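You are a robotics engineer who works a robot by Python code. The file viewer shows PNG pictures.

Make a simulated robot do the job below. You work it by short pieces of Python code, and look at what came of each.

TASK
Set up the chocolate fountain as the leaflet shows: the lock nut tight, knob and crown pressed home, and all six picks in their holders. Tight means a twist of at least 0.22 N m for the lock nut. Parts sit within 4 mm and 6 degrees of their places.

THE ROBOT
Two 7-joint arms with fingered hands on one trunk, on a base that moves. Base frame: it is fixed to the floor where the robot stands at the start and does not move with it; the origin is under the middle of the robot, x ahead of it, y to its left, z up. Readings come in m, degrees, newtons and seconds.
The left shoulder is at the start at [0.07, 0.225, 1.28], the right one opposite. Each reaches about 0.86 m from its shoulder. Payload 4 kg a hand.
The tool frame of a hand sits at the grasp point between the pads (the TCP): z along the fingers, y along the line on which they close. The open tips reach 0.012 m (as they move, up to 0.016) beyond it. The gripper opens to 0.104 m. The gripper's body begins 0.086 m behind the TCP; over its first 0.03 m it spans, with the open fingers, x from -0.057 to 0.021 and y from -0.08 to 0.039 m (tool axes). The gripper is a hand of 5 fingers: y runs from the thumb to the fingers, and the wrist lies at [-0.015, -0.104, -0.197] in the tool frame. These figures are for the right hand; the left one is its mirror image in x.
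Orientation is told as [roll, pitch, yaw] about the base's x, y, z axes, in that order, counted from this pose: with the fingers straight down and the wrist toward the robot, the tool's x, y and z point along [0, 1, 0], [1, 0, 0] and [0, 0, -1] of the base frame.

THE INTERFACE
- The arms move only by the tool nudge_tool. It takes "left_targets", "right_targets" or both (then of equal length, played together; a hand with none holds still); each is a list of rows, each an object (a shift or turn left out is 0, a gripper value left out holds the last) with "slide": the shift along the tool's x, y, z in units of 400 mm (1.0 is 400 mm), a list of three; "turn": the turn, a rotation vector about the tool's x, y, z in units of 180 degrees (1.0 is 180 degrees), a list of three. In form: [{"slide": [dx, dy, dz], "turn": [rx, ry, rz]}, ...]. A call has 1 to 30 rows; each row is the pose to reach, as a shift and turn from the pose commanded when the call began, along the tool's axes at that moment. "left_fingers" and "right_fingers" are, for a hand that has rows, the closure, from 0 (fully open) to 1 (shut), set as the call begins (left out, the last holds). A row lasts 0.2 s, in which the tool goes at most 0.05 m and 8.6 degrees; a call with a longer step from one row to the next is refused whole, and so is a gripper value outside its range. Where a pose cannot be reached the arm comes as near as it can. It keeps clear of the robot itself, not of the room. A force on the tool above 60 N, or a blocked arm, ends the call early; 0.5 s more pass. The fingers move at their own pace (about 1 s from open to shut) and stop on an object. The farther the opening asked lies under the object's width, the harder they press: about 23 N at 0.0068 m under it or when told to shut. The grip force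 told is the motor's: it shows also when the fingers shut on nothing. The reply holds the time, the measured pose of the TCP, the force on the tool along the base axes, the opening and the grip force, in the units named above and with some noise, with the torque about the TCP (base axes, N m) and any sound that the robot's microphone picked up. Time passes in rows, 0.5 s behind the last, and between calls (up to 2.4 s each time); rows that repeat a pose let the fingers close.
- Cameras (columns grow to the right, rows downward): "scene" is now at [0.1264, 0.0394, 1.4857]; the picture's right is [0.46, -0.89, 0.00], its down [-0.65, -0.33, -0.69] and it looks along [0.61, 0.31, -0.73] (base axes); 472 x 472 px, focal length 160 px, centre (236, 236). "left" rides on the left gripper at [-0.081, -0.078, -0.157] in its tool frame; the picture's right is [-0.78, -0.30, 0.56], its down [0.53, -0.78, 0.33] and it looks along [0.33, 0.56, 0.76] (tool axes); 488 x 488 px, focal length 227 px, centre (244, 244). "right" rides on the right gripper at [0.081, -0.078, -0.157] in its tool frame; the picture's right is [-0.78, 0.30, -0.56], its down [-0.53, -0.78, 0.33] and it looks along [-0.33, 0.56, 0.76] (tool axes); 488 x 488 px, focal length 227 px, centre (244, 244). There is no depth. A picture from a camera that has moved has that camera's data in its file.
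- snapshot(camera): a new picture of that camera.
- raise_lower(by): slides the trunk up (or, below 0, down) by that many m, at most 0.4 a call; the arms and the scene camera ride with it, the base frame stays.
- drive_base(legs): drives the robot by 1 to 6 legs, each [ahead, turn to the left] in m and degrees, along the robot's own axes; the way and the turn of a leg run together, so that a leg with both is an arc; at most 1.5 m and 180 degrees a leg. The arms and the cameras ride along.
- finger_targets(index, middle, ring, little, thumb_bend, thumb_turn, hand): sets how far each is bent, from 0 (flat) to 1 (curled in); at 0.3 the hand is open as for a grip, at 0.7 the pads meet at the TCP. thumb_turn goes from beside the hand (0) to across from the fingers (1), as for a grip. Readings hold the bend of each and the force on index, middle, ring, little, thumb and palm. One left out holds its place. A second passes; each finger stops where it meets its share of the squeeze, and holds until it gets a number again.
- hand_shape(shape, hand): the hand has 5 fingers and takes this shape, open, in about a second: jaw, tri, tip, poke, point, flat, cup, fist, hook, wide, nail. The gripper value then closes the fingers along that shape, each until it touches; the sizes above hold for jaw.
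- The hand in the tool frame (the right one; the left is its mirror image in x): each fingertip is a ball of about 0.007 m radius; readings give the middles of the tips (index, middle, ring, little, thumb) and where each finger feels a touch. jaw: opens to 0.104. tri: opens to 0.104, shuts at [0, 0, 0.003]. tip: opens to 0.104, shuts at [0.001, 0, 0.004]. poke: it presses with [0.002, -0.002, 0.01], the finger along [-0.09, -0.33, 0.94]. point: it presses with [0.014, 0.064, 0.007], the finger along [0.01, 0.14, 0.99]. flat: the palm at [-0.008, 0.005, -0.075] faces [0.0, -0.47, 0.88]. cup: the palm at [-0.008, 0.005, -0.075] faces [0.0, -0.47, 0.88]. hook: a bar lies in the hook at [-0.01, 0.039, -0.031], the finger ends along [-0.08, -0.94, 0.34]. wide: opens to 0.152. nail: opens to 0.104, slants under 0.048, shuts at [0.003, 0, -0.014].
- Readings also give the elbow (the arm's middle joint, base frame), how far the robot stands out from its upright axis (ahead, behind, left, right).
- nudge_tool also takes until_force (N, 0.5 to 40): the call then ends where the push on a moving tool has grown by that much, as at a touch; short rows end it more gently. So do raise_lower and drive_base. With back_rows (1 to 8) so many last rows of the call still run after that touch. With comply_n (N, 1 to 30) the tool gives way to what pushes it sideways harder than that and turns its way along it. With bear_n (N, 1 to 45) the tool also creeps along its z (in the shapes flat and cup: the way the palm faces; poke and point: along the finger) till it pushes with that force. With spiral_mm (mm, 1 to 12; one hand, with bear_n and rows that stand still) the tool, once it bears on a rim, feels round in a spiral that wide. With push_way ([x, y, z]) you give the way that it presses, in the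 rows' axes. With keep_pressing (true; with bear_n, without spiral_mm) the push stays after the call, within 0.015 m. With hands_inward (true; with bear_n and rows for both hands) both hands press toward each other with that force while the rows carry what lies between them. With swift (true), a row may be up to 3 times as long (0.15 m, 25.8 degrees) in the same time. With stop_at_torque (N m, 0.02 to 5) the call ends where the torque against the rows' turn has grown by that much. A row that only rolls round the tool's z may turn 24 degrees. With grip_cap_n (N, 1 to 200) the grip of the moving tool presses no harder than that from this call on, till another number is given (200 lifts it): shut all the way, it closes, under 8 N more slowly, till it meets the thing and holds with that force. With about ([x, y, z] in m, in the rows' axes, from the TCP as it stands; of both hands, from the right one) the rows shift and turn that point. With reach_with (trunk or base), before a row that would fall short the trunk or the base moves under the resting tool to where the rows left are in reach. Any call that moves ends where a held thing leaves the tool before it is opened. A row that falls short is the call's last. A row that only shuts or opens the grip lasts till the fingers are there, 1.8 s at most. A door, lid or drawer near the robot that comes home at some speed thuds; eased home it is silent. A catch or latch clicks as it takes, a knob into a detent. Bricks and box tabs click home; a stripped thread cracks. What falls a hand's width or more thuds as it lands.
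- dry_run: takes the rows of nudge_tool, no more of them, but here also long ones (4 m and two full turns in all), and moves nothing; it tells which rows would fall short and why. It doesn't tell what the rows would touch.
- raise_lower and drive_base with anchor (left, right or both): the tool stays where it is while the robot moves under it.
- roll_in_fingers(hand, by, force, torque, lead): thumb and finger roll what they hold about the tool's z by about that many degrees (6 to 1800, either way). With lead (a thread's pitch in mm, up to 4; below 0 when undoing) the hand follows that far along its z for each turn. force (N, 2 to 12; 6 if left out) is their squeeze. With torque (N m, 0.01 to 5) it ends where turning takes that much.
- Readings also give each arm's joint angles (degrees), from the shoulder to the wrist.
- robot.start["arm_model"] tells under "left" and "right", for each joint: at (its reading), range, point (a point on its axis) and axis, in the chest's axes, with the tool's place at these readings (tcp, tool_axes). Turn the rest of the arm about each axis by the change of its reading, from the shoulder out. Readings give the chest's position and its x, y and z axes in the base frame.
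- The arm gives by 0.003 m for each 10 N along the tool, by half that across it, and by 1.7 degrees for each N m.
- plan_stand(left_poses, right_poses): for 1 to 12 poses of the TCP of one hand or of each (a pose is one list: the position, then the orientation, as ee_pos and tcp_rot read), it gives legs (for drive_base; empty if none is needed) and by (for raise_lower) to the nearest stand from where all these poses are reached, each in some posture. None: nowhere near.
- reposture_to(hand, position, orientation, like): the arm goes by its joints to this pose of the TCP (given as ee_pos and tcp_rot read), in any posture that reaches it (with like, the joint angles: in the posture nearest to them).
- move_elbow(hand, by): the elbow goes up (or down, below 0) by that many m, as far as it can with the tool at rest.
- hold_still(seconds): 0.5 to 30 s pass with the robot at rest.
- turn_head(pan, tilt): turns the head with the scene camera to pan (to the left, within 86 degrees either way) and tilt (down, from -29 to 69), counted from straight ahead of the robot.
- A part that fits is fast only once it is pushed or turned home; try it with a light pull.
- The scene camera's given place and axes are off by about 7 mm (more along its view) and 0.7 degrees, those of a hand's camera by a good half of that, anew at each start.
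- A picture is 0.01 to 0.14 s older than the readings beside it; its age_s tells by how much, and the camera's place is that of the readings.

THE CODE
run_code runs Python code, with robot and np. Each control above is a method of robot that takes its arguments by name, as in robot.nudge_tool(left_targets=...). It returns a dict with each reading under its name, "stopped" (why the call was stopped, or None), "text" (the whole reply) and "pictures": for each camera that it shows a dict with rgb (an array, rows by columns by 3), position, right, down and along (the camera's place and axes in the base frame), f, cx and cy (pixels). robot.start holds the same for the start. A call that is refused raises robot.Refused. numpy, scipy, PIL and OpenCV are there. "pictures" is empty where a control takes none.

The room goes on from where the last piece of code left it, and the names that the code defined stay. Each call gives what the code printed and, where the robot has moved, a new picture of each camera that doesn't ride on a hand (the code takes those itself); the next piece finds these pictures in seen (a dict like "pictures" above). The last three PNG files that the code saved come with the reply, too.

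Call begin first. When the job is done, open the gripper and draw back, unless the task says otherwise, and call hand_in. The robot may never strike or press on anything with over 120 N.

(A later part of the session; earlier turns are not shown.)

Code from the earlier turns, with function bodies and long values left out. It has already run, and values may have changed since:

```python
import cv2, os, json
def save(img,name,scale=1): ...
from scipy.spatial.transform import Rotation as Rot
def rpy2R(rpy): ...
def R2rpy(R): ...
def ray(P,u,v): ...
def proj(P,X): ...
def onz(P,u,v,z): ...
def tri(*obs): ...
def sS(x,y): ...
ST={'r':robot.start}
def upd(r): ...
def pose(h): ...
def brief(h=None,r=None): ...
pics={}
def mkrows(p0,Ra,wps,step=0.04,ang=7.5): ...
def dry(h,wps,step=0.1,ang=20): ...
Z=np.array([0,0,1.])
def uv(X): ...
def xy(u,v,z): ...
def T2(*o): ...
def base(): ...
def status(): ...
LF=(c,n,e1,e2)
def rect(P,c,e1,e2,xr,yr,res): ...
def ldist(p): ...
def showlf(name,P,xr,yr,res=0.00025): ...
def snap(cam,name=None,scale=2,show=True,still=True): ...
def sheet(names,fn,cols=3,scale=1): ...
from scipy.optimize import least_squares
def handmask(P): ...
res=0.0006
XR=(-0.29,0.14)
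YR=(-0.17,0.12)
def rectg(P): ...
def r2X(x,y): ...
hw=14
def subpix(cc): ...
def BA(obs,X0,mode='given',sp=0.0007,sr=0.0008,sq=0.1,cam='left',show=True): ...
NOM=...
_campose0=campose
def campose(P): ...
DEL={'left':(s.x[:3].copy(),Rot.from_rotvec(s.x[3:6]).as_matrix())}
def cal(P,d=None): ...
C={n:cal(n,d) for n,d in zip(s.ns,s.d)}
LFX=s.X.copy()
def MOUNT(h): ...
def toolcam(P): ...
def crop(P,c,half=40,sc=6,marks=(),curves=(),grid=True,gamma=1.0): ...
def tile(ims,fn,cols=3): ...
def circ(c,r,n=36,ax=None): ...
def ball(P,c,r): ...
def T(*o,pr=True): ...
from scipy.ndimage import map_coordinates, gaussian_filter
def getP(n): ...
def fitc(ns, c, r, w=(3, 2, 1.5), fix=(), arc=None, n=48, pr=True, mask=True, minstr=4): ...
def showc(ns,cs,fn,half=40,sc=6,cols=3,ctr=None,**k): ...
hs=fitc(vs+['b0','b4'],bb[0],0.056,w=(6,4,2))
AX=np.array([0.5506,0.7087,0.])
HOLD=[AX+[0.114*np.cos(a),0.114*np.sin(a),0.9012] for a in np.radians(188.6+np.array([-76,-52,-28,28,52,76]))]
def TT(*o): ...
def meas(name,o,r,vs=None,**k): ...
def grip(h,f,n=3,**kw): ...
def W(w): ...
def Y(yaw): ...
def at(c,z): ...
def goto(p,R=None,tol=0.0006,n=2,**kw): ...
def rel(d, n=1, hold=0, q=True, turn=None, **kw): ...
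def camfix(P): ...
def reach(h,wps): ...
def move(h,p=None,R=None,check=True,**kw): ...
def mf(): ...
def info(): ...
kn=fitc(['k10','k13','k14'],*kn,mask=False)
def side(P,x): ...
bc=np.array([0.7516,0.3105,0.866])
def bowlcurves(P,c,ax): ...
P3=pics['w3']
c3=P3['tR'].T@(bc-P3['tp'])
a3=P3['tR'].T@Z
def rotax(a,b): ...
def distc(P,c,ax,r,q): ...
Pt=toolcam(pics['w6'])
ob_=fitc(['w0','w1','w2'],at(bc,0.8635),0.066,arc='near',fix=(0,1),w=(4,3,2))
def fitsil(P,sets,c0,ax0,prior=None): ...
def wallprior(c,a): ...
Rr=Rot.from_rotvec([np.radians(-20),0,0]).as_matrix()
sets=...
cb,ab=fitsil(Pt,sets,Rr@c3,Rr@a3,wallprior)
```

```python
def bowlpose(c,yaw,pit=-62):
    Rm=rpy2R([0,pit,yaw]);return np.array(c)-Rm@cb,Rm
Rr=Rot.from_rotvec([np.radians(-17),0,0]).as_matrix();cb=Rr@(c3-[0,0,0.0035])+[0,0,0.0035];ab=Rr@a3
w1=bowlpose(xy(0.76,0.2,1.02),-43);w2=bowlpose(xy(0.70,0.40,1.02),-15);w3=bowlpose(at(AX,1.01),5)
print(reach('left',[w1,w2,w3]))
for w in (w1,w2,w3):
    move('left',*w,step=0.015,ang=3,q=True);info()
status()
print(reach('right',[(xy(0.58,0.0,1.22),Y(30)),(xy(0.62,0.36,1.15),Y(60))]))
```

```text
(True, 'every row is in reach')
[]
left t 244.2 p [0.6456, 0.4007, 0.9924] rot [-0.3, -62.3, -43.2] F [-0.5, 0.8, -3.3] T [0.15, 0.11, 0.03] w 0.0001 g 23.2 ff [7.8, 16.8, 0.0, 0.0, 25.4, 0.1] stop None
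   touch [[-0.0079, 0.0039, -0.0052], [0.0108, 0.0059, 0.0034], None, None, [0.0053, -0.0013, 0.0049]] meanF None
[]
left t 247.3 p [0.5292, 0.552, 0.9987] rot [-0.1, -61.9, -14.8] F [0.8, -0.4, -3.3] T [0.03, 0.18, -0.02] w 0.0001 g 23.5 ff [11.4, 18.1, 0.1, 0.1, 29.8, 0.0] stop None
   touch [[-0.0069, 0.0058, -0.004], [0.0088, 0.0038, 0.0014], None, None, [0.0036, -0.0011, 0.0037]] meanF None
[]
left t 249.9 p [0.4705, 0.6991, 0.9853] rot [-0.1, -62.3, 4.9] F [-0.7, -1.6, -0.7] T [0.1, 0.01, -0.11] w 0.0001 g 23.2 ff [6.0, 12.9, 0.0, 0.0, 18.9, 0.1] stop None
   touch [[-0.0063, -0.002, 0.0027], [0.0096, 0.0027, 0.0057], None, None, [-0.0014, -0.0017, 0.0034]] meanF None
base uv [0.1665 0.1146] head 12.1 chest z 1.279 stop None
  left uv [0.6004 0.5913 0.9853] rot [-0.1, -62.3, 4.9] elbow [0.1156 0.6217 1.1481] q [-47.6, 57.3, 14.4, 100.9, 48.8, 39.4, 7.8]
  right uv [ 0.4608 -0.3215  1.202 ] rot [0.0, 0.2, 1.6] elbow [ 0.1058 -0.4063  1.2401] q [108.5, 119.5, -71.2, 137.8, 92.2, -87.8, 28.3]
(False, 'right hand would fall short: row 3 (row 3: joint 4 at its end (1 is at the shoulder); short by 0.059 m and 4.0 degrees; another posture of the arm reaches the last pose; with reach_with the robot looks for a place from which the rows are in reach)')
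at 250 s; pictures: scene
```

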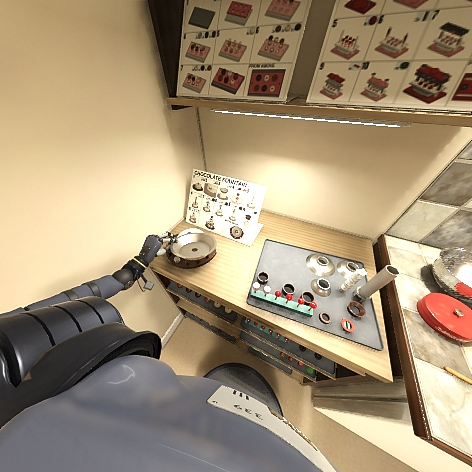

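```python
snap('left','w7');info();print(mf())
Sx=snap('scene','s1',show=False)
save(crop(Sx,(190,245),50,8),'t1.png')
```

```text
[]
left t 250.4 p [0.4705, 0.6991, 0.9852] rot [-0.2, -62.3, 5.0] F [-0.9, -0.3, -2.3] T [0.11, 0.02, -0.06] w 0.0001 g 22.5 ff [6.5, 14.1, 0.0, 0.1, 19.7, 0.1] stop None
   touch [[-0.0063, -0.0017, 0.0016], [0.0082, 0.0033, 0.0051], None, None, [-0.002, -0.0022, 0.0025]] meanF [-1.04, -0.75, -0.81]
[-0.68 -0.93 -1.14]
at 251 s; pictures: scene, w7.png, t1.png
```

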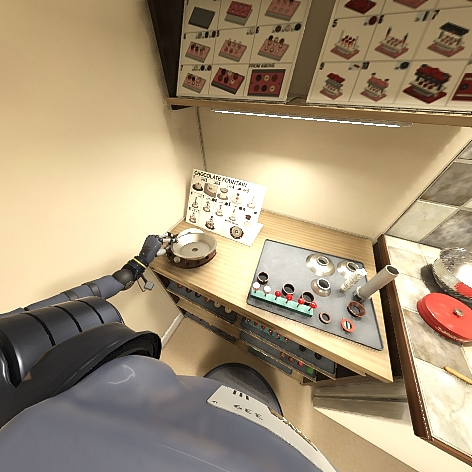

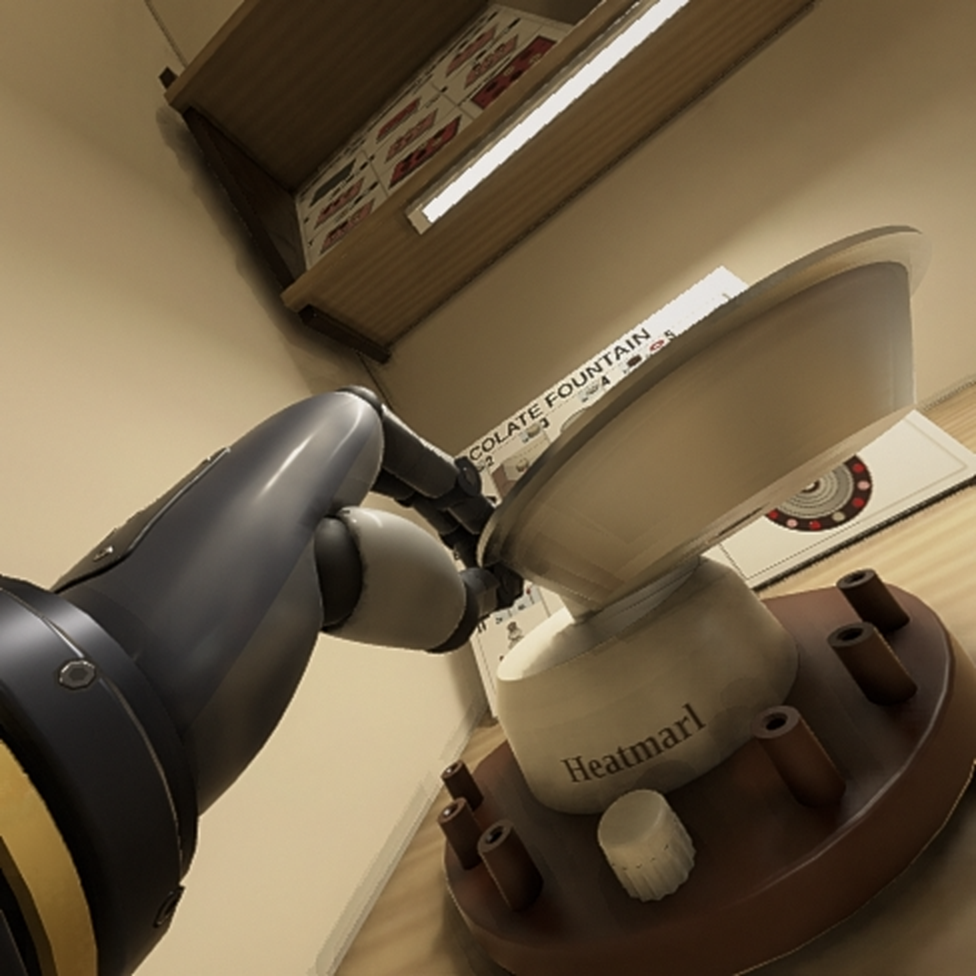

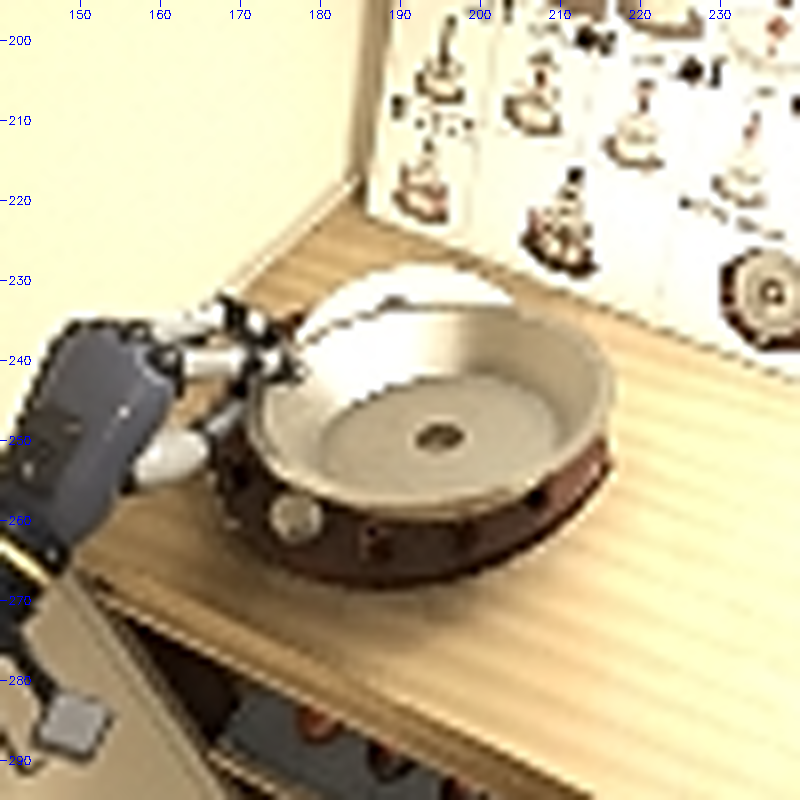

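```python
P=cal('w7')
q=lambda L_:[(a/2,b/2) for a,b in L_]
sets=[((0.095,0.032),q([(477,552),(500,503),(560,424),(650,354),(750,289),(850,239),(900,226),(925,235),(932,255)])),((0.0656,-0.0025),q([(590,611),(800,486),(860,447),(916,408)]))]
p,Rm=pose('left')
def pri(c,a):
    d=p+Rm@[0,-0.0005,0.0035]-c;h=d@a;r=np.linalg.norm(d-h*a)
    return [(r-(0.0651+0.672*h))*500,*((proj(P,c-0.0025*a)-[370,261])*0.5)]
cw,aw=fitsil(P,sets,p+[0.03,-0.075,-0.01],[0,0.1,1],pri);print(cw,uv(cw),aw,uv(aw),np.degrees(np.arccos(aw[2])))
d=p+Rm@[0,-0.0005,0.0035]-cw;print('pinch h',d@aw,'tool',Rm.T@(cw-p),Rm.T@aw)
cv=bowlcurves(P,cw,aw)+[proj(P,circ(*kn)),proj(P,circ(*hs))]+[proj(P,circ(h,0.007,12)) for h in HOLD]
save(crop(P,(350,290),190,3,gamma=0.7,curves=cv),'t1.png')
Sx=cal('s1');save(crop(Sx,(190,245),50,8,curves=bowlcurves(Sx,cw,aw)+[proj(Sx,circ(*kn))]),'t2.png')
```

```text
[ 3.3  5.1 -5.  -4.4 -1.   6.3 12.   0.2 -9.5 -3.1  1.3  0.8 -0.4 -0.4 -5.8 -4.2]
[0.4823 0.6198 0.9653] [0.5962 0.5112 0.9653] [0.0405 0.0571 0.9976] [0.051  0.0478 0.9976] 4.011205094941509
pinch h 0.021701304920464726 tool [-0.0798 -0.0151  0.0138] [ 0.0518  0.9043 -0.4238]
at 251 s; pictures: t1.png, t2.png
```

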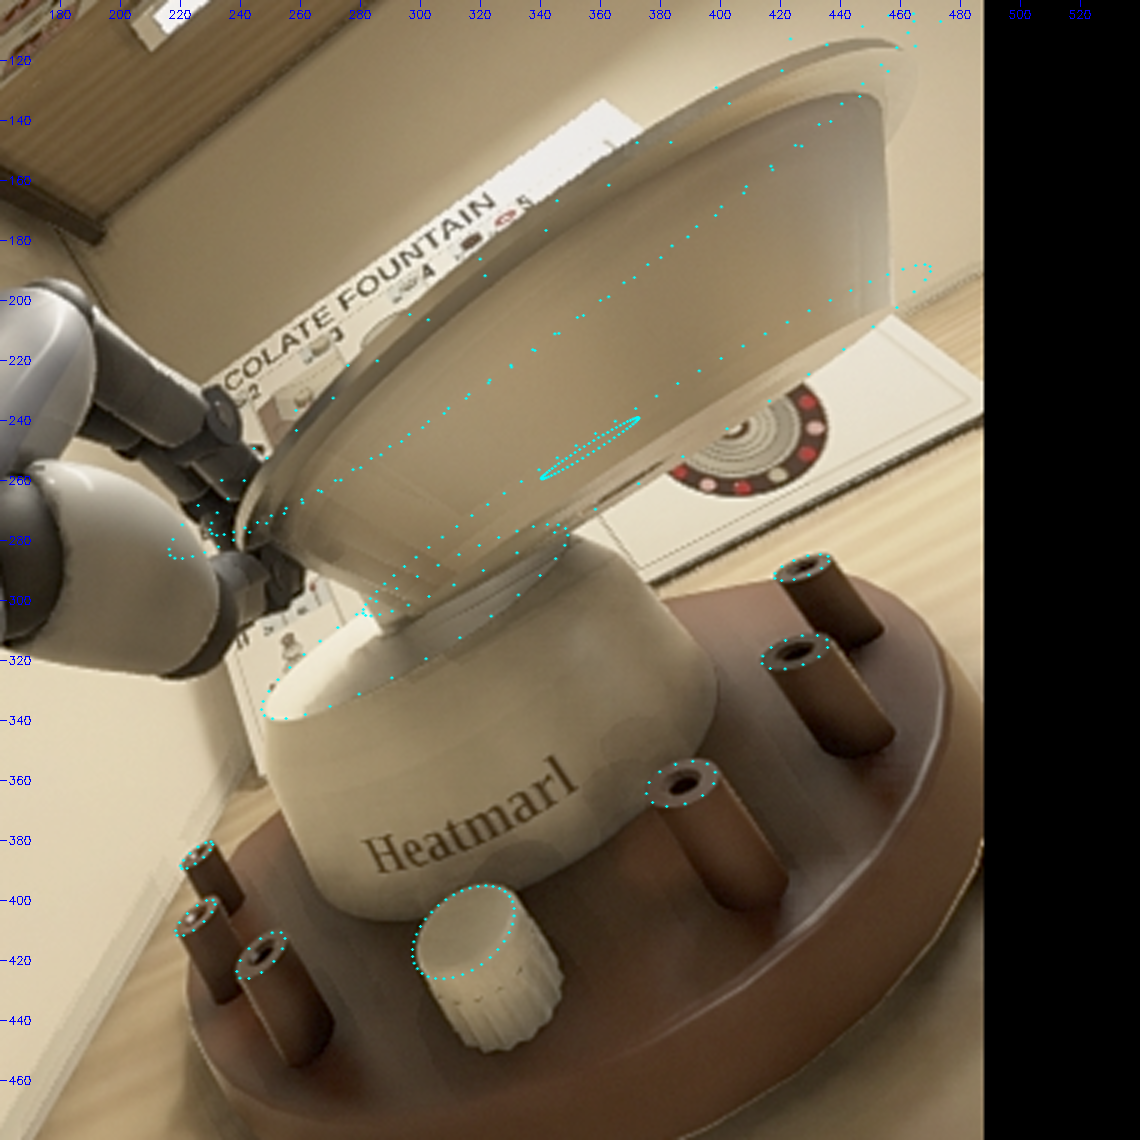

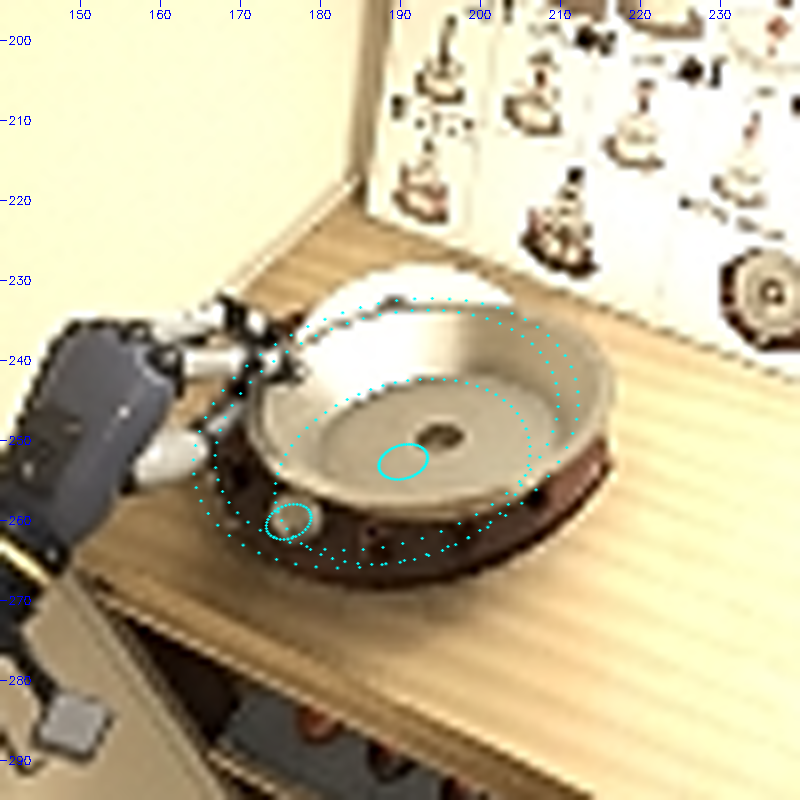

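```python
ds=np.array([177,259.7])-proj(Sx,kn[0]);print(ds)
sets=[((0.095,0.032),q([(477,552),(500,503),(560,424),(650,354),(750,289),(850,239),(900,226),(925,235)])),((0.0656,-0.0025),q([(800,486),(860,447),(916,408)]))]
def pri(c,a):
    return [*(proj(P,c-0.0025*a)-[370.5,261.5]),*(proj(Sx,c)+ds-[194.8,249.6])]
for a0 in ([0.3,0.1,1],[0.2,0.3,1]):
    cw,aw=fitsil(P,sets,[0.5,0.62,0.96],a0,pri);print(cw,uv(cw),aw,uv(aw),np.degrees(np.arccos(aw[2])))
d=p+Rm@[0,-0.0005,0.0035]-cw;print('pinch h',d@aw,'r',np.linalg.norm(d-(d@aw)*aw),'tool',Rm.T@(cw-p),Rm.T@aw)
bot=circ(cw-0.0025*aw,0.0656,72,aw);print('lowest',bot[bot[:,2].argmin()],np.linalg.norm((bot-AX)[:,:2],axis=1).min())
save(crop(P,(350,290),190,3,gamma=0.7,curves=bowlcurves(P,cw,aw)),'t1.png')
save(crop(Sx,(190,245),50,8,curves=[c_+ds for c_ in bowlcurves(Sx,cw,aw)]),'t2.png')
```

```text
[ 0.9041 -0.5013]
[-0.4  0.8 -2.8 -0.3  0.9  0.7 -0.   0.6  2.   1.3 -1.  -3.3 -1.4  1.2  1.1]
[0.5051 0.6191 0.9539] [0.6184 0.506  0.9539] [0.2477 0.0846 0.9651] [0.2596 0.0335 0.9651] 15.172215761086226
[-0.4  0.8 -2.8 -0.3  0.9  0.7 -0.   0.6  2.   1.3 -1.  -3.3 -1.4  1.2  1.1]
[0.5051 0.6191 0.9539] [0.6184 0.506  0.9539] [0.2477 0.0846 0.9651] [0.2596 0.0335 0.9651] 15.172097894084013
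pinch h 0.026911165581181295 r 0.08678981883568389 tool [-0.0824 -0.0147  0.0392] [ 0.0619  0.9727 -0.2239]
lowest [0.5644 0.6394 0.9343] 0.03659577435695119
at 251 s; pictures: t1.png, t2.png
```

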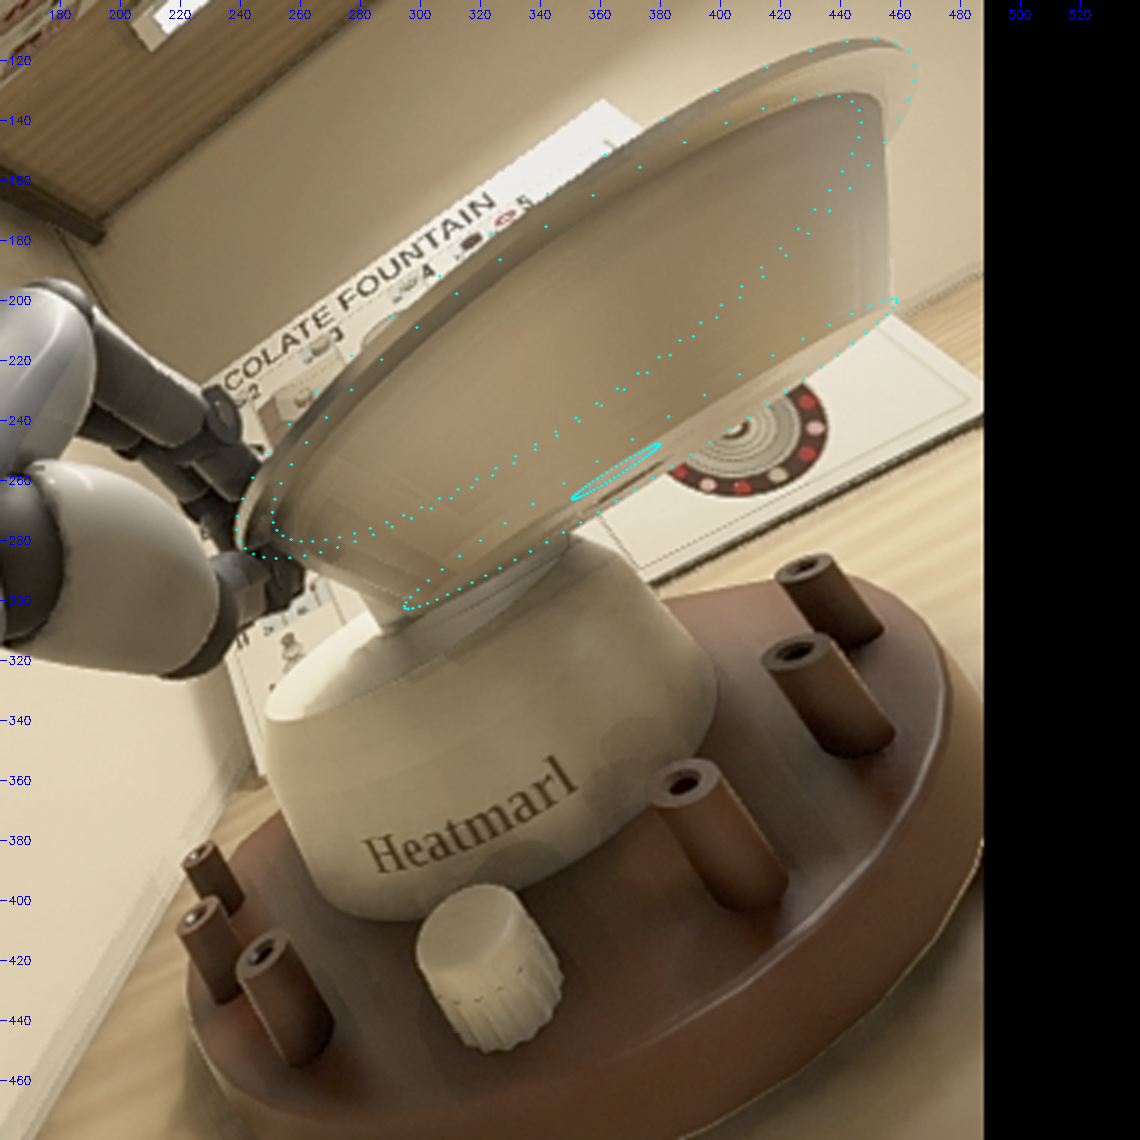

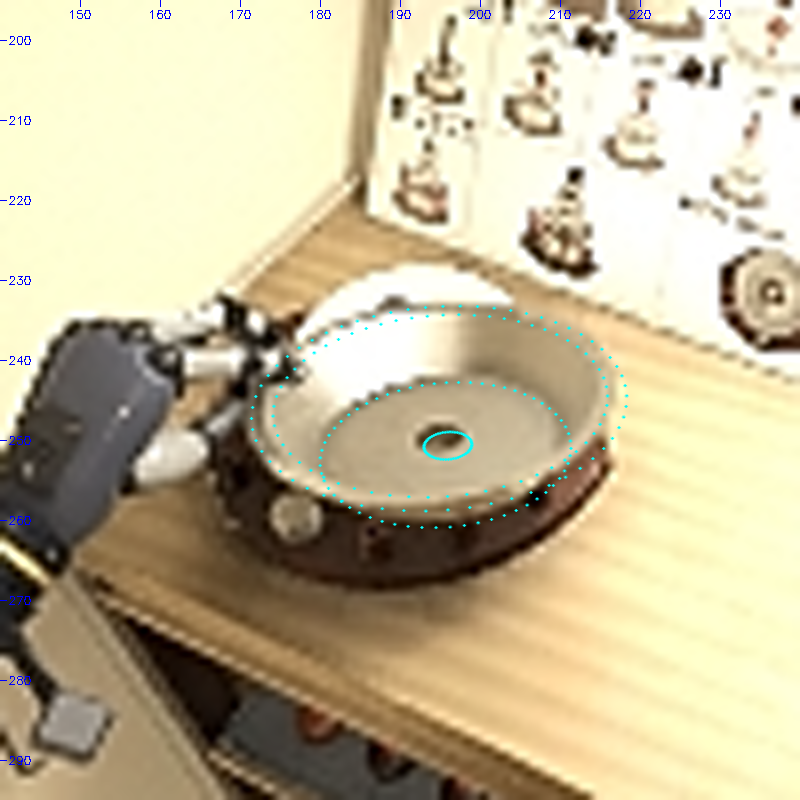

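```python
wr=[(xy(0.62,-0.25,1.2),Y(10)),(xy(0.68,0.02,1.2),Y(35)),(xy(0.62,0.30,1.13),rpy2R([0,-15,65]))]
print(reach('right',wr))
upd(robot.hand_shape(shape='tri',hand='right'))
for w in wr:
    move('right',*w,q=True)
status();info()
snap('right','r0')
```

```text
(True, 'every row is in reach')
base uv [0.1665 0.1146] head 12.0 chest z 1.2788 stop None
  left uv [0.6006 0.591  0.9855] rot [-0.1, -62.4, 5.2] elbow [0.1164 0.6219 1.1492] q [-47.6, 57.4, 14.3, 100.9, 49.3, 39.6, 7.3]
  right uv [0.6191 0.2975 1.1301] rot [-0.2, -15.3, 65.2] elbow [ 0.5706 -0.1393  1.2789] q [89.9, 10.1, -87.2, 108.6, 49.2, -58.6, 56.8]
["right joints allow a turn about the tool's z of: [110.0, -150.0]"]
left t 258.6 p [0.4707, 0.6989, 0.9855] rot [-0.1, -62.4, 5.2] F [-0.8, -0.8, 0.2] T [0.12, -0.07, -0.05] w 0.0001 g 22.5 ff [2.6, 17.7, 0.1, 0.1, 20.1, 0.1] stop None
   touch [[-0.0042, -0.0007, 0.002], [0.0066, 0.0027, 0.0057], None, None, [-0.0005, -0.0015, 0.0027]] meanF None
at 259 s; pictures: scene, r0.png
```

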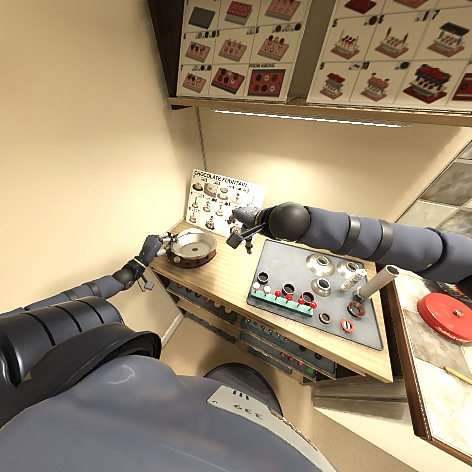

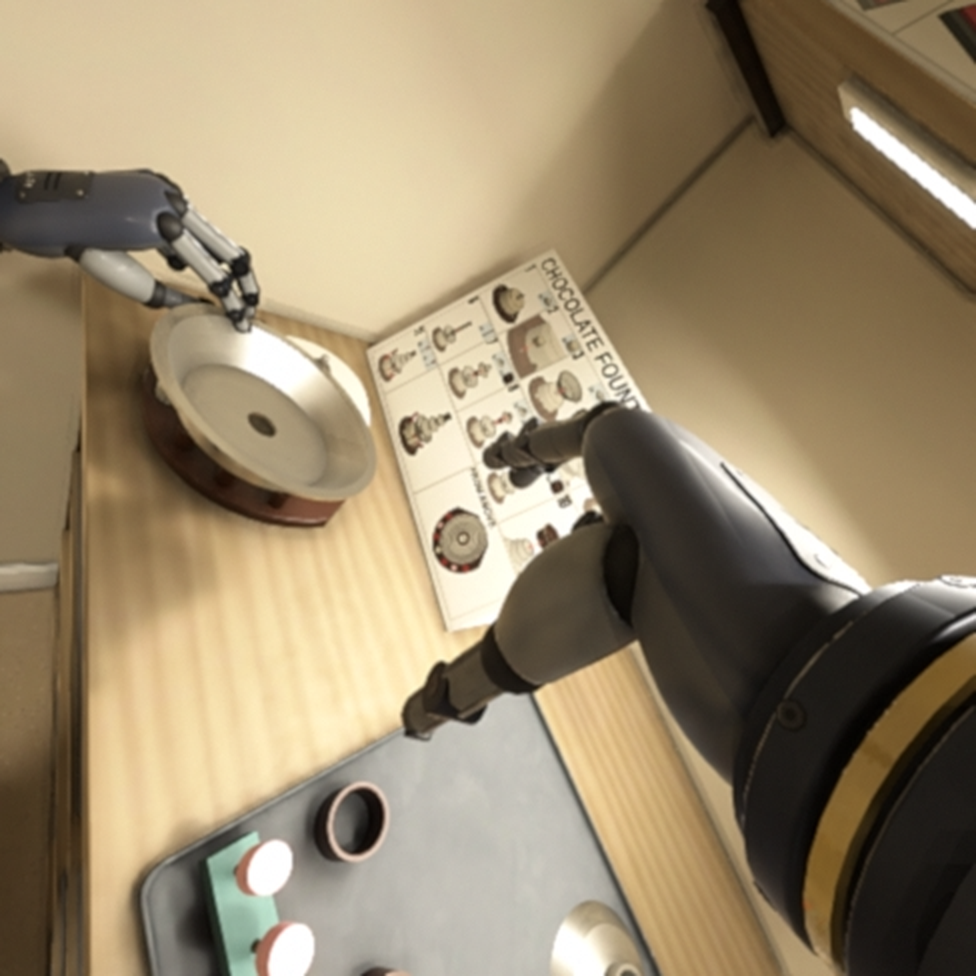

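```python
def align(a,b):
    a=np.array(a)/np.linalg.norm(a);b=np.array(b)/np.linalg.norm(b);v=np.cross(a,b);s=np.linalg.norm(v)
    return Rot.from_rotvec(v/max(s,1e-9)*np.arctan2(s,a@b)).as_matrix()
def bowlgrip(c,a,yaw,pit=-52,h=0.019):
    Rt=align(Z,a);d=np.array([np.cos(np.radians(yaw)),np.sin(np.radians(yaw)),0])
    Rg=Rt@rpy2R([0,pit,yaw]);pp=c+Rt@(h*Z-(0.0651+0.672*h)*d)
    return pp-0.0035*Rg[:,2],Rg,Rt@(0.56*d-0.83*Z),Rt@(-0.83*d-0.56*Z)
gp,RG,wdir,wn=bowlgrip(cw,aw,81.5)
print(uv(gp),reach('right',[(gp-0.07*wdir,RG),(gp,RG)]))
move('right',gp-0.075*wdir,RG,f=W(0.034),q=True);status()
snap('right','r1')
def leafpnp(P,sw=26,pr=True):
    # correct a picture's pose by the known leaflet points
    Q=cal(P)
    for it in range(2):
        g,m=rectg(Q); g0,m0=rectg(C['b5']); O=[];Xs=[]
        for X in LFX:
            q0=proj(C['b5'],X);o,d=ray(C['b5'],*q0);Xp=o+d*((LF[0]-o)@LF[1])/(d@LF[1])
            x=int(round(((Xp-LF[0])@LF[2]-XR[0])/res));y=int(round((YR[1]-(Xp-LF[0])@LF[3])/res))
            if not(hw+sw<x<g.shape[1]-hw-sw-1 and hw+sw<y<g.shape[0]-hw-sw-1): continue
            t=cv2.GaussianBlur(g0,(0,0),1.2)[y-hw:y+hw+1,x-hw:x+hw+1]
            mx,a,b=subpix(cv2.matchTemplate(g[y-hw-sw:y+hw+sw+1,x-hw-sw:x+hw+sw+1],t,cv2.TM_CCOEFF_NORMED))
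            xx,yy=x+a-sw,y+b-sw
            if mx<0.8 or not m[int(yy)-hw:int(yy)+hw+1,int(xx)-hw:int(xx)+hw+1].all(): continue
            O.append(proj(Q,r2X(xx,yy)));Xs.append(X+r2X(x,y)-Xp)
        return np.array(O),np.array(Xs)
NOM['right']=(np.array([0.081,-0.078,-0.157]),Rot.from_matrix([pics[n]['tR'].T@_campose0(pics[n])[1] for n in ('r0','r1')]).mean().as_matrix())
DEL.pop('right',None)
def calright(ns):
    D=[leafpnp(pics[n]) for n in ns];print([len(d[0]) for d in D])
    def f(x):
        DEL['right']=(x[:3],Rot.from_rotvec(x[3:6]).as_matrix());o=[x[:3]/0.003,x[3:6]/0.006]
        for i,n in enumerate(ns):
            d=x[6+6*i:12+6*i]
            if len(D[i][0]):
                e=((proj(cal(n,d),D[i][1])-D[i][0])/0.3).ravel();o.append(e/(1+(e/2)**2)**0.25)
            o.append(d/np.array([0.0005]*3+[0.0007]*3))
        return np.concatenate(o)
    s=least_squares(f,np.zeros(6+6*len(ns)),x_scale=1e-3);f(s.x);print(s.x[:3]*1000,np.degrees(s.x[3:6]),s.cost)
calright(['r0','r1'])
tile([crop(cal(n),proj(cal(n),cw),100,3,curves=bowlcurves(cal(n),cw,aw)) for n in ('r0','r1')],'t1.png',2)
```

```text
[0.5976 0.4311 0.984 ] (True, 'every row is in reach')
base uv [0.1665 0.1146] head 12.0 chest z 1.279 stop None
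  left uv [0.6006 0.5913 0.9852] rot [-0.2, -62.4, 5.2] elbow [0.1164 0.6219 1.1492] q [-47.6, 57.4, 14.3, 100.9, 49.3, 39.6, 7.3]
  right uv [0.6006 0.3939 1.0486] rot [19.1, -43.5, 67.3] elbow [ 0.5095 -0.1246  1.0895] q [54.5, 7.0, -82.3, 96.3, 7.6, -19.9, 61.5]
[47, 2]
[ 2.5852  0.1684 -4.8972] [-0.3898  0.2622  0.2177] 11.217240342735666
at 261 s; pictures: scene, r1.png, t1.png
```

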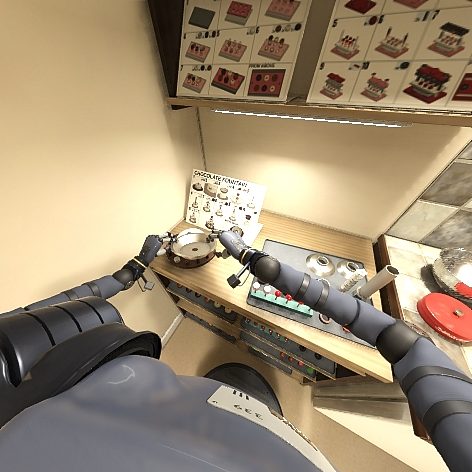

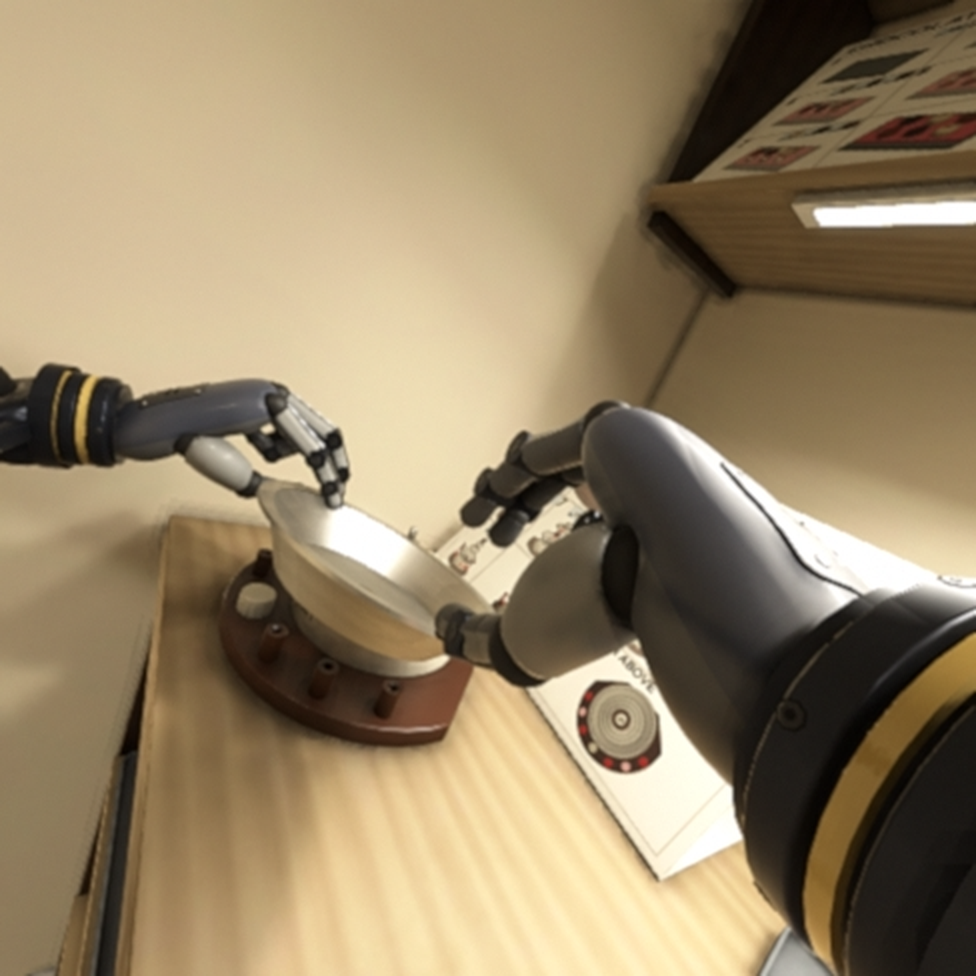

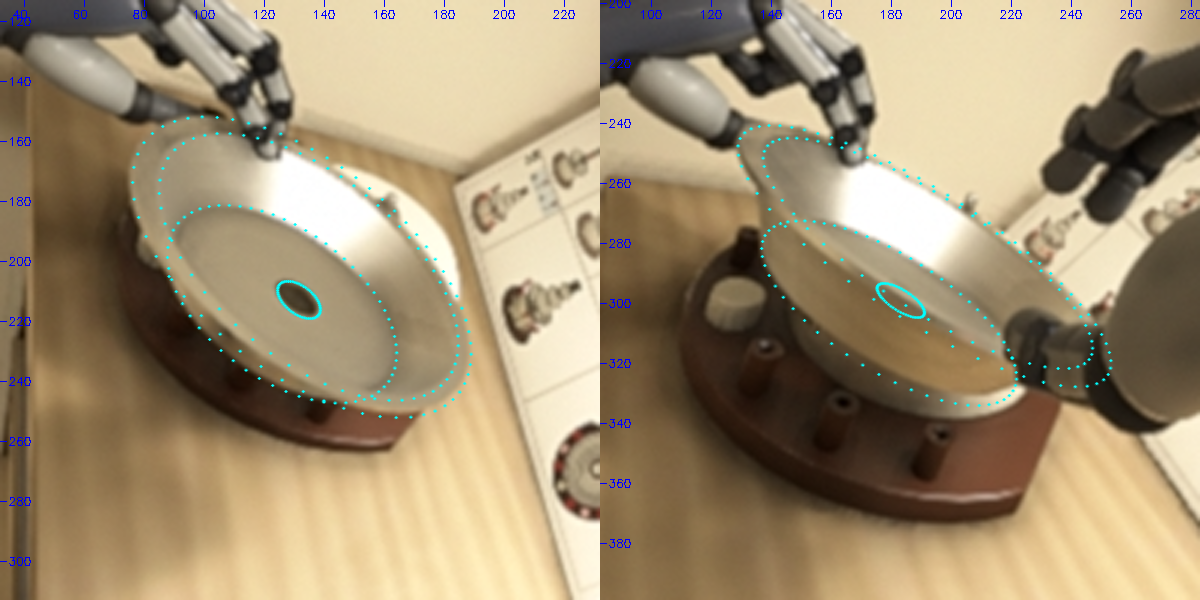

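```python
def fitobj(Ps,circles,c0,a0,w=(4,2.5,1.5),n=60,mask=True,extra=None,pr=True,fixz=None,tilt_sd=None,vis=None):
    # concentric circles [(r,h)] of a part fitted to edges: centre and axis
    a0=np.array(a0,float)/np.linalg.norm(a0);e1=np.cross(a0,[0.3,0.9,0.1]);e1/=np.linalg.norm(e1);e2=np.cross(a0,e1)
    t=np.linspace(0,2*np.pi,n,endpoint=False)
    def un(x):
        Rm=Rot.from_rotvec(x[3]*e1+x[4]*e2).as_matrix();return x[:3],Rm@a0,Rm@e1,Rm@e2
    def pts(x,r,h,dt=0):
        c,a,b1,b2=un(x);return c+h*a+r*(np.cos(t+dt)[:,None]*b1+np.sin(t+dt)[:,None]*b2)
    x=np.r_[c0,0,0].astype(float);Ps=[getP(P) for P in Ps]
    for ww in w:
        data=[]
        for P in Ps:
            im=P['rgb'].astype(float);hm=handmask(P)
            for cc in circles:
                r,h=cc[:2];X=pts(x,r,h)
                q=proj(P,X);tg=proj(P,pts(x,r,h,0.01))-q;tg/=np.linalg.norm(tg,axis=1)[:,None];nn=np.c_[tg[:,1],-tg[:,0]]
                s=np.arange(-ww-0.5,ww+0.51,0.25);pr_=0
                for off in (-0.7,0,0.7):
                    pp=q[:,None]+off*tg[:,None]+s[None,:,None]*nn[:,None]
                    pr_=pr_+np.stack([map_coordinates(im[...,k],[pp[...,1]-.5,pp[...,0]-.5],order=1,mode='nearest') for k in range(3)],-1)/3
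                g=np.linalg.norm(pr_[:,4:]-pr_[:,:-4],axis=-1);ss=s[2:-2];k=g.argmax(1)
                ok=(k>0)&(k<len(ss)-1)&(g.max(1)>5)&(q>2).all(1)&(q<485).all(1)
                if mask: ok&=hm[np.clip(q[:,1],0,487).astype(int),np.clip(q[:,0],0,487).astype(int)]==0
                if len(cc)>2:
                    c,a,_,_=un(x);d=P['position']-c;d-=(d@a)*a;d/=np.linalg.norm(d);dd=(X-c-h*a)@d/r
                    ok&=(dd>-0.1) if cc[2]=='near' else (dd<0.1)
                if vis: ok&=vis(X,q)
                data.append((P,r,h,ok,q+ss[k][:,None]*nn,nn))
        def f(x):
            o=[((proj(P,pts(x,r,h))-e)*nn).sum(1)[ok] for P,r,h,ok,e,nn in data]
            o=np.concatenate(o)/0.4;o=[np.sign(o)*np.sqrt(np.log1p(o*o))]
            if fixz is not None: o.append([(x[2]-fixz[0])/fixz[1]])
            if tilt_sd: o.append(x[3:]/np.radians(tilt_sd))
            return np.concatenate(o)
        s_=least_squares(f,x,x_scale=[1e-3]*3+[0.01]*2);x=s_.x
    c,a,_,_=un(x)
    if pr: print('c',c,'a',a,'n',len(s_.fun),'med %.2f'%(0.4*np.median(abs(s_.fun))))
    return c,a
BOWL=[(0.095,0.032),(0.0848,0.032),(0.0633,0,'far'),(0.0125,0)]
cw2,aw2=fitobj(['r0','r1'],BOWL,cw,aw,w=(3,2,1.5));print(cw2-cw,aw2-aw)
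gp,RG,wdir,wn=bowlgrip(cw2,aw2,81.5)
move('right',gp-0.035*wdir+0.003*wn,RG,step=0.01)
snap('right','r2',show=False,still=False)
r=move('right',gp+0.002*wn,RG,step=0.005,until_force=2);brief('left')
snap('right','r3',still=False)
tile([crop(cal(n),(220,280),100,3,curves=bowlcurves(cal(n),cw2,aw2)) for n in ('r2','r3')],'t1.png',2)
```

```text
c [0.5036 0.6195 0.9539] a [0.2521 0.1157 0.9608] n 300 med 0.37
[-0.0015  0.0004 -0.    ] [ 0.0044  0.0311 -0.0044]
right t 262.6 p [0.5013, 0.5244, 1.0196] rot [18.1, -41.3, 68.4] F [-0.1, 0.3, -0.8] T [0.0, 0.01, -0.02] w 0.0336 g 0.0 ff [0.0, 0.0, 0.0, 0.0, 0.0, 0.0] stop None
right t 264.7 p [0.4985, 0.5429, 0.9839] rot [17.9, -41.6, 68.3] F [-0.5, -0.6, -0.4] T [0.01, 0.05, 0.01] w 0.0336 g 0.0 ff [0.0, 0.0, 0.0, 0.0, 0.0, 0.1] stop None
left t 264.7 p [0.4706, 0.6993, 0.9851] rot [-0.2, -62.4, 5.1] F [-1.4, -0.3, -0.6] T [0.13, -0.09, 0.0] w 0.0001 g 22.9 ff [2.3, 18.1, 0.0, 0.0, 20.6, 0.1] stop None
at 265 s; pictures: scene, r3.png, t1.png
```

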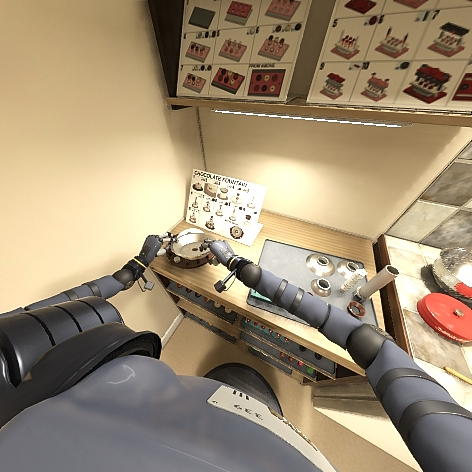

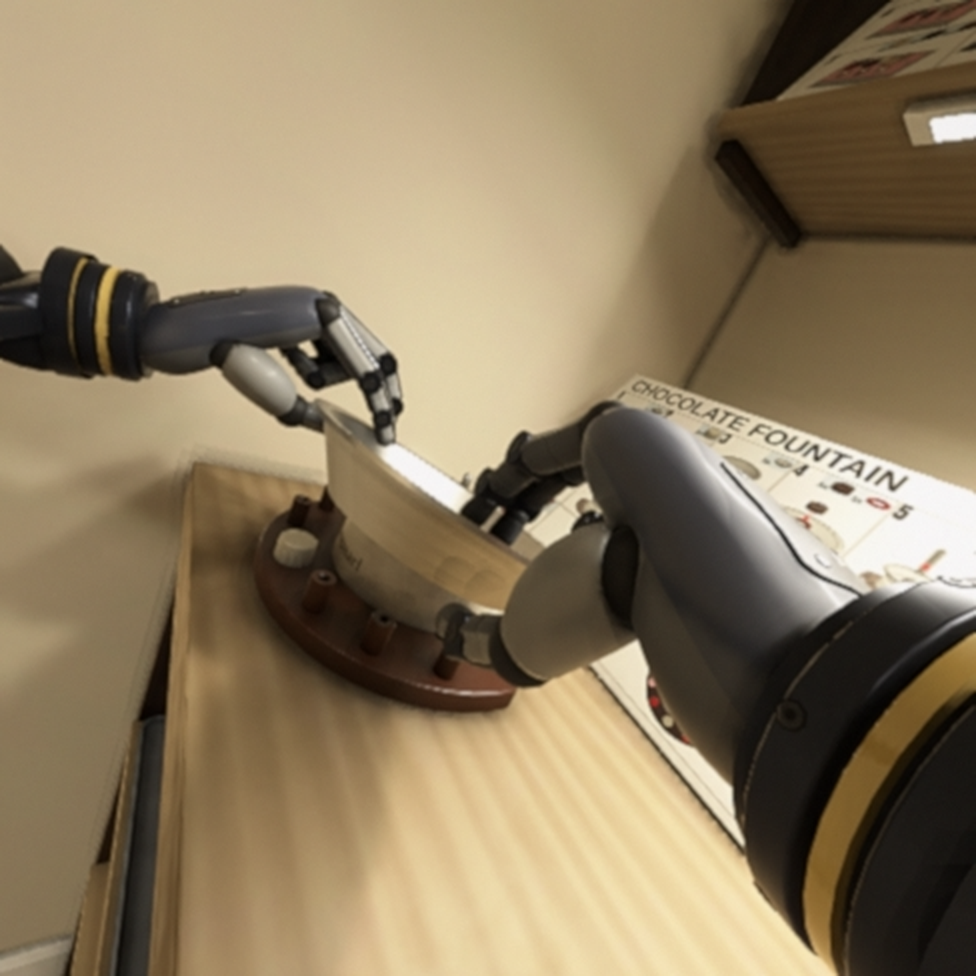

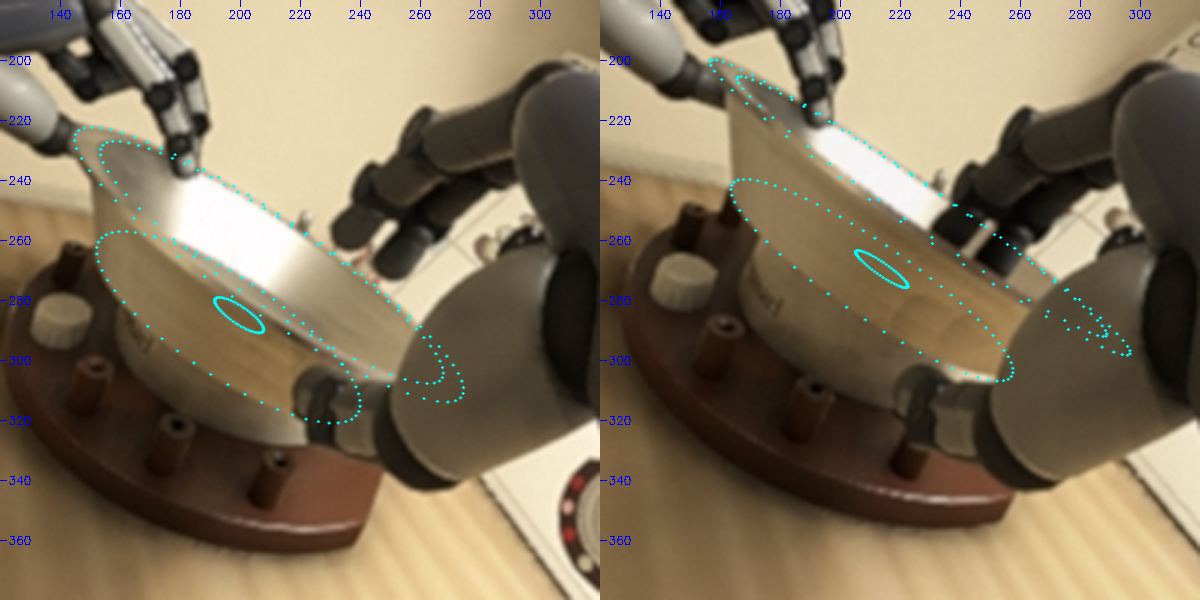

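```python
def relh(h,d,n=1,hold=0,turn=None,**kw):
    p,Rm=pose(h);d=np.array(d,float)
    rows=[{'slide':(Rm.T@d*i/n/0.4).tolist()} for i in range(1,n+1)]
    if turn is not None:
        for i,row in enumerate(rows): row['turn']=(Rm.T@np.array(turn,float)*(i+1)/n/180).tolist()
    return upd(robot.nudge_tool(**{h+'_targets':rows+[rows[-1]]*hold},**kw))
def both():
    r=ST['r'];info();brief('right');print('   touch',r.get('right_touch'),'meanF',r.get('right_mean force'))
relh('right',gp-pose('right')[0],1)
grip('right',W(0.014),3);both()
grip('right',1.0,6);both();status()
snap('right','r4',still=False)
```

```text
["right joints allow a turn about the tool's z of: [30.0, -100.0]"]
left t 266.7 p [0.4706, 0.6993, 0.9851] rot [-0.2, -62.4, 5.1] F [-1.1, -0.3, -1.0] T [0.12, -0.07, -0.05] w 0.0001 g 22.9 ff [2.3, 18.0, 0.0, 0.1, 20.5, 0.1] stop None
   touch [[-0.0052, -0.0005, 0.0026], [0.0071, 0.0029, 0.0061], None, None, [-0.0002, -0.0011, 0.0015]] meanF [-0.24, -0.21, -0.58]
right t 266.7 p [0.4984, 0.5434, 0.9861] rot [17.9, -41.6, 68.3] F [0.0, -0.2, 0.5] T [-0.02, 0.0, -0.01] w 0.0155 g 0.1 ff [0.1, 0.1, 0.0, 0.0, 0.1, 0.0] stop None
   touch None meanF [0.07, -0.01, -0.15]
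["right joints allow a turn about the tool's z of: [30.0, -100.0]"]
left t 269.7 p [0.4708, 0.699, 0.985] rot [-0.2, -62.4, 5.1] F [0.4, -2.5, -0.4] T [0.09, -0.07, -0.07] w 0.0001 g 22.3 ff [2.0, 17.9, 0.1, 0.1, 20.1, 0.1] stop None
   touch [[-0.0046, -0.0013, 0.0022], [0.0075, 0.0024, 0.0063], None, None, [0.0, -0.0004, 0.0018]] meanF [-0.27, -0.89, -0.71]
right t 269.7 p [0.4977, 0.543, 0.9863] rot [17.9, -41.6, 68.4] F [-0.1, 2.8, -1.0] T [-0.04, -0.01, 0.0] w 0.0 g 22.8 ff [11.5, 10.9, 0.0, 0.1, 19.4, 0.0] stop None
   touch [[0.0096, 0.0015, 0.0029], [-0.0076, 0.0018, 0.003], None, None, [0.0011, -0.0026, 0.0027]] meanF [0.11, 0.94, 0.14]
base uv [0.1665 0.1146] head 12.1 chest z 1.279 stop None
  left uv [0.6007 0.5911 0.985 ] rot [-0.2, -62.4, 5.1] elbow [0.1164 0.6219 1.1492] q [-47.6, 57.4, 14.2, 101.0, 49.3, 39.6, 7.3]
  right uv [0.596  0.4329 0.9863] rot [17.9, -41.6, 68.4] elbow [ 0.4915 -0.0814  1.0623] q [48.5, -0.8, -83.2, 83.2, 3.7, -15.1, 58.5]
at 270 s; pictures: scene, r4.png
```

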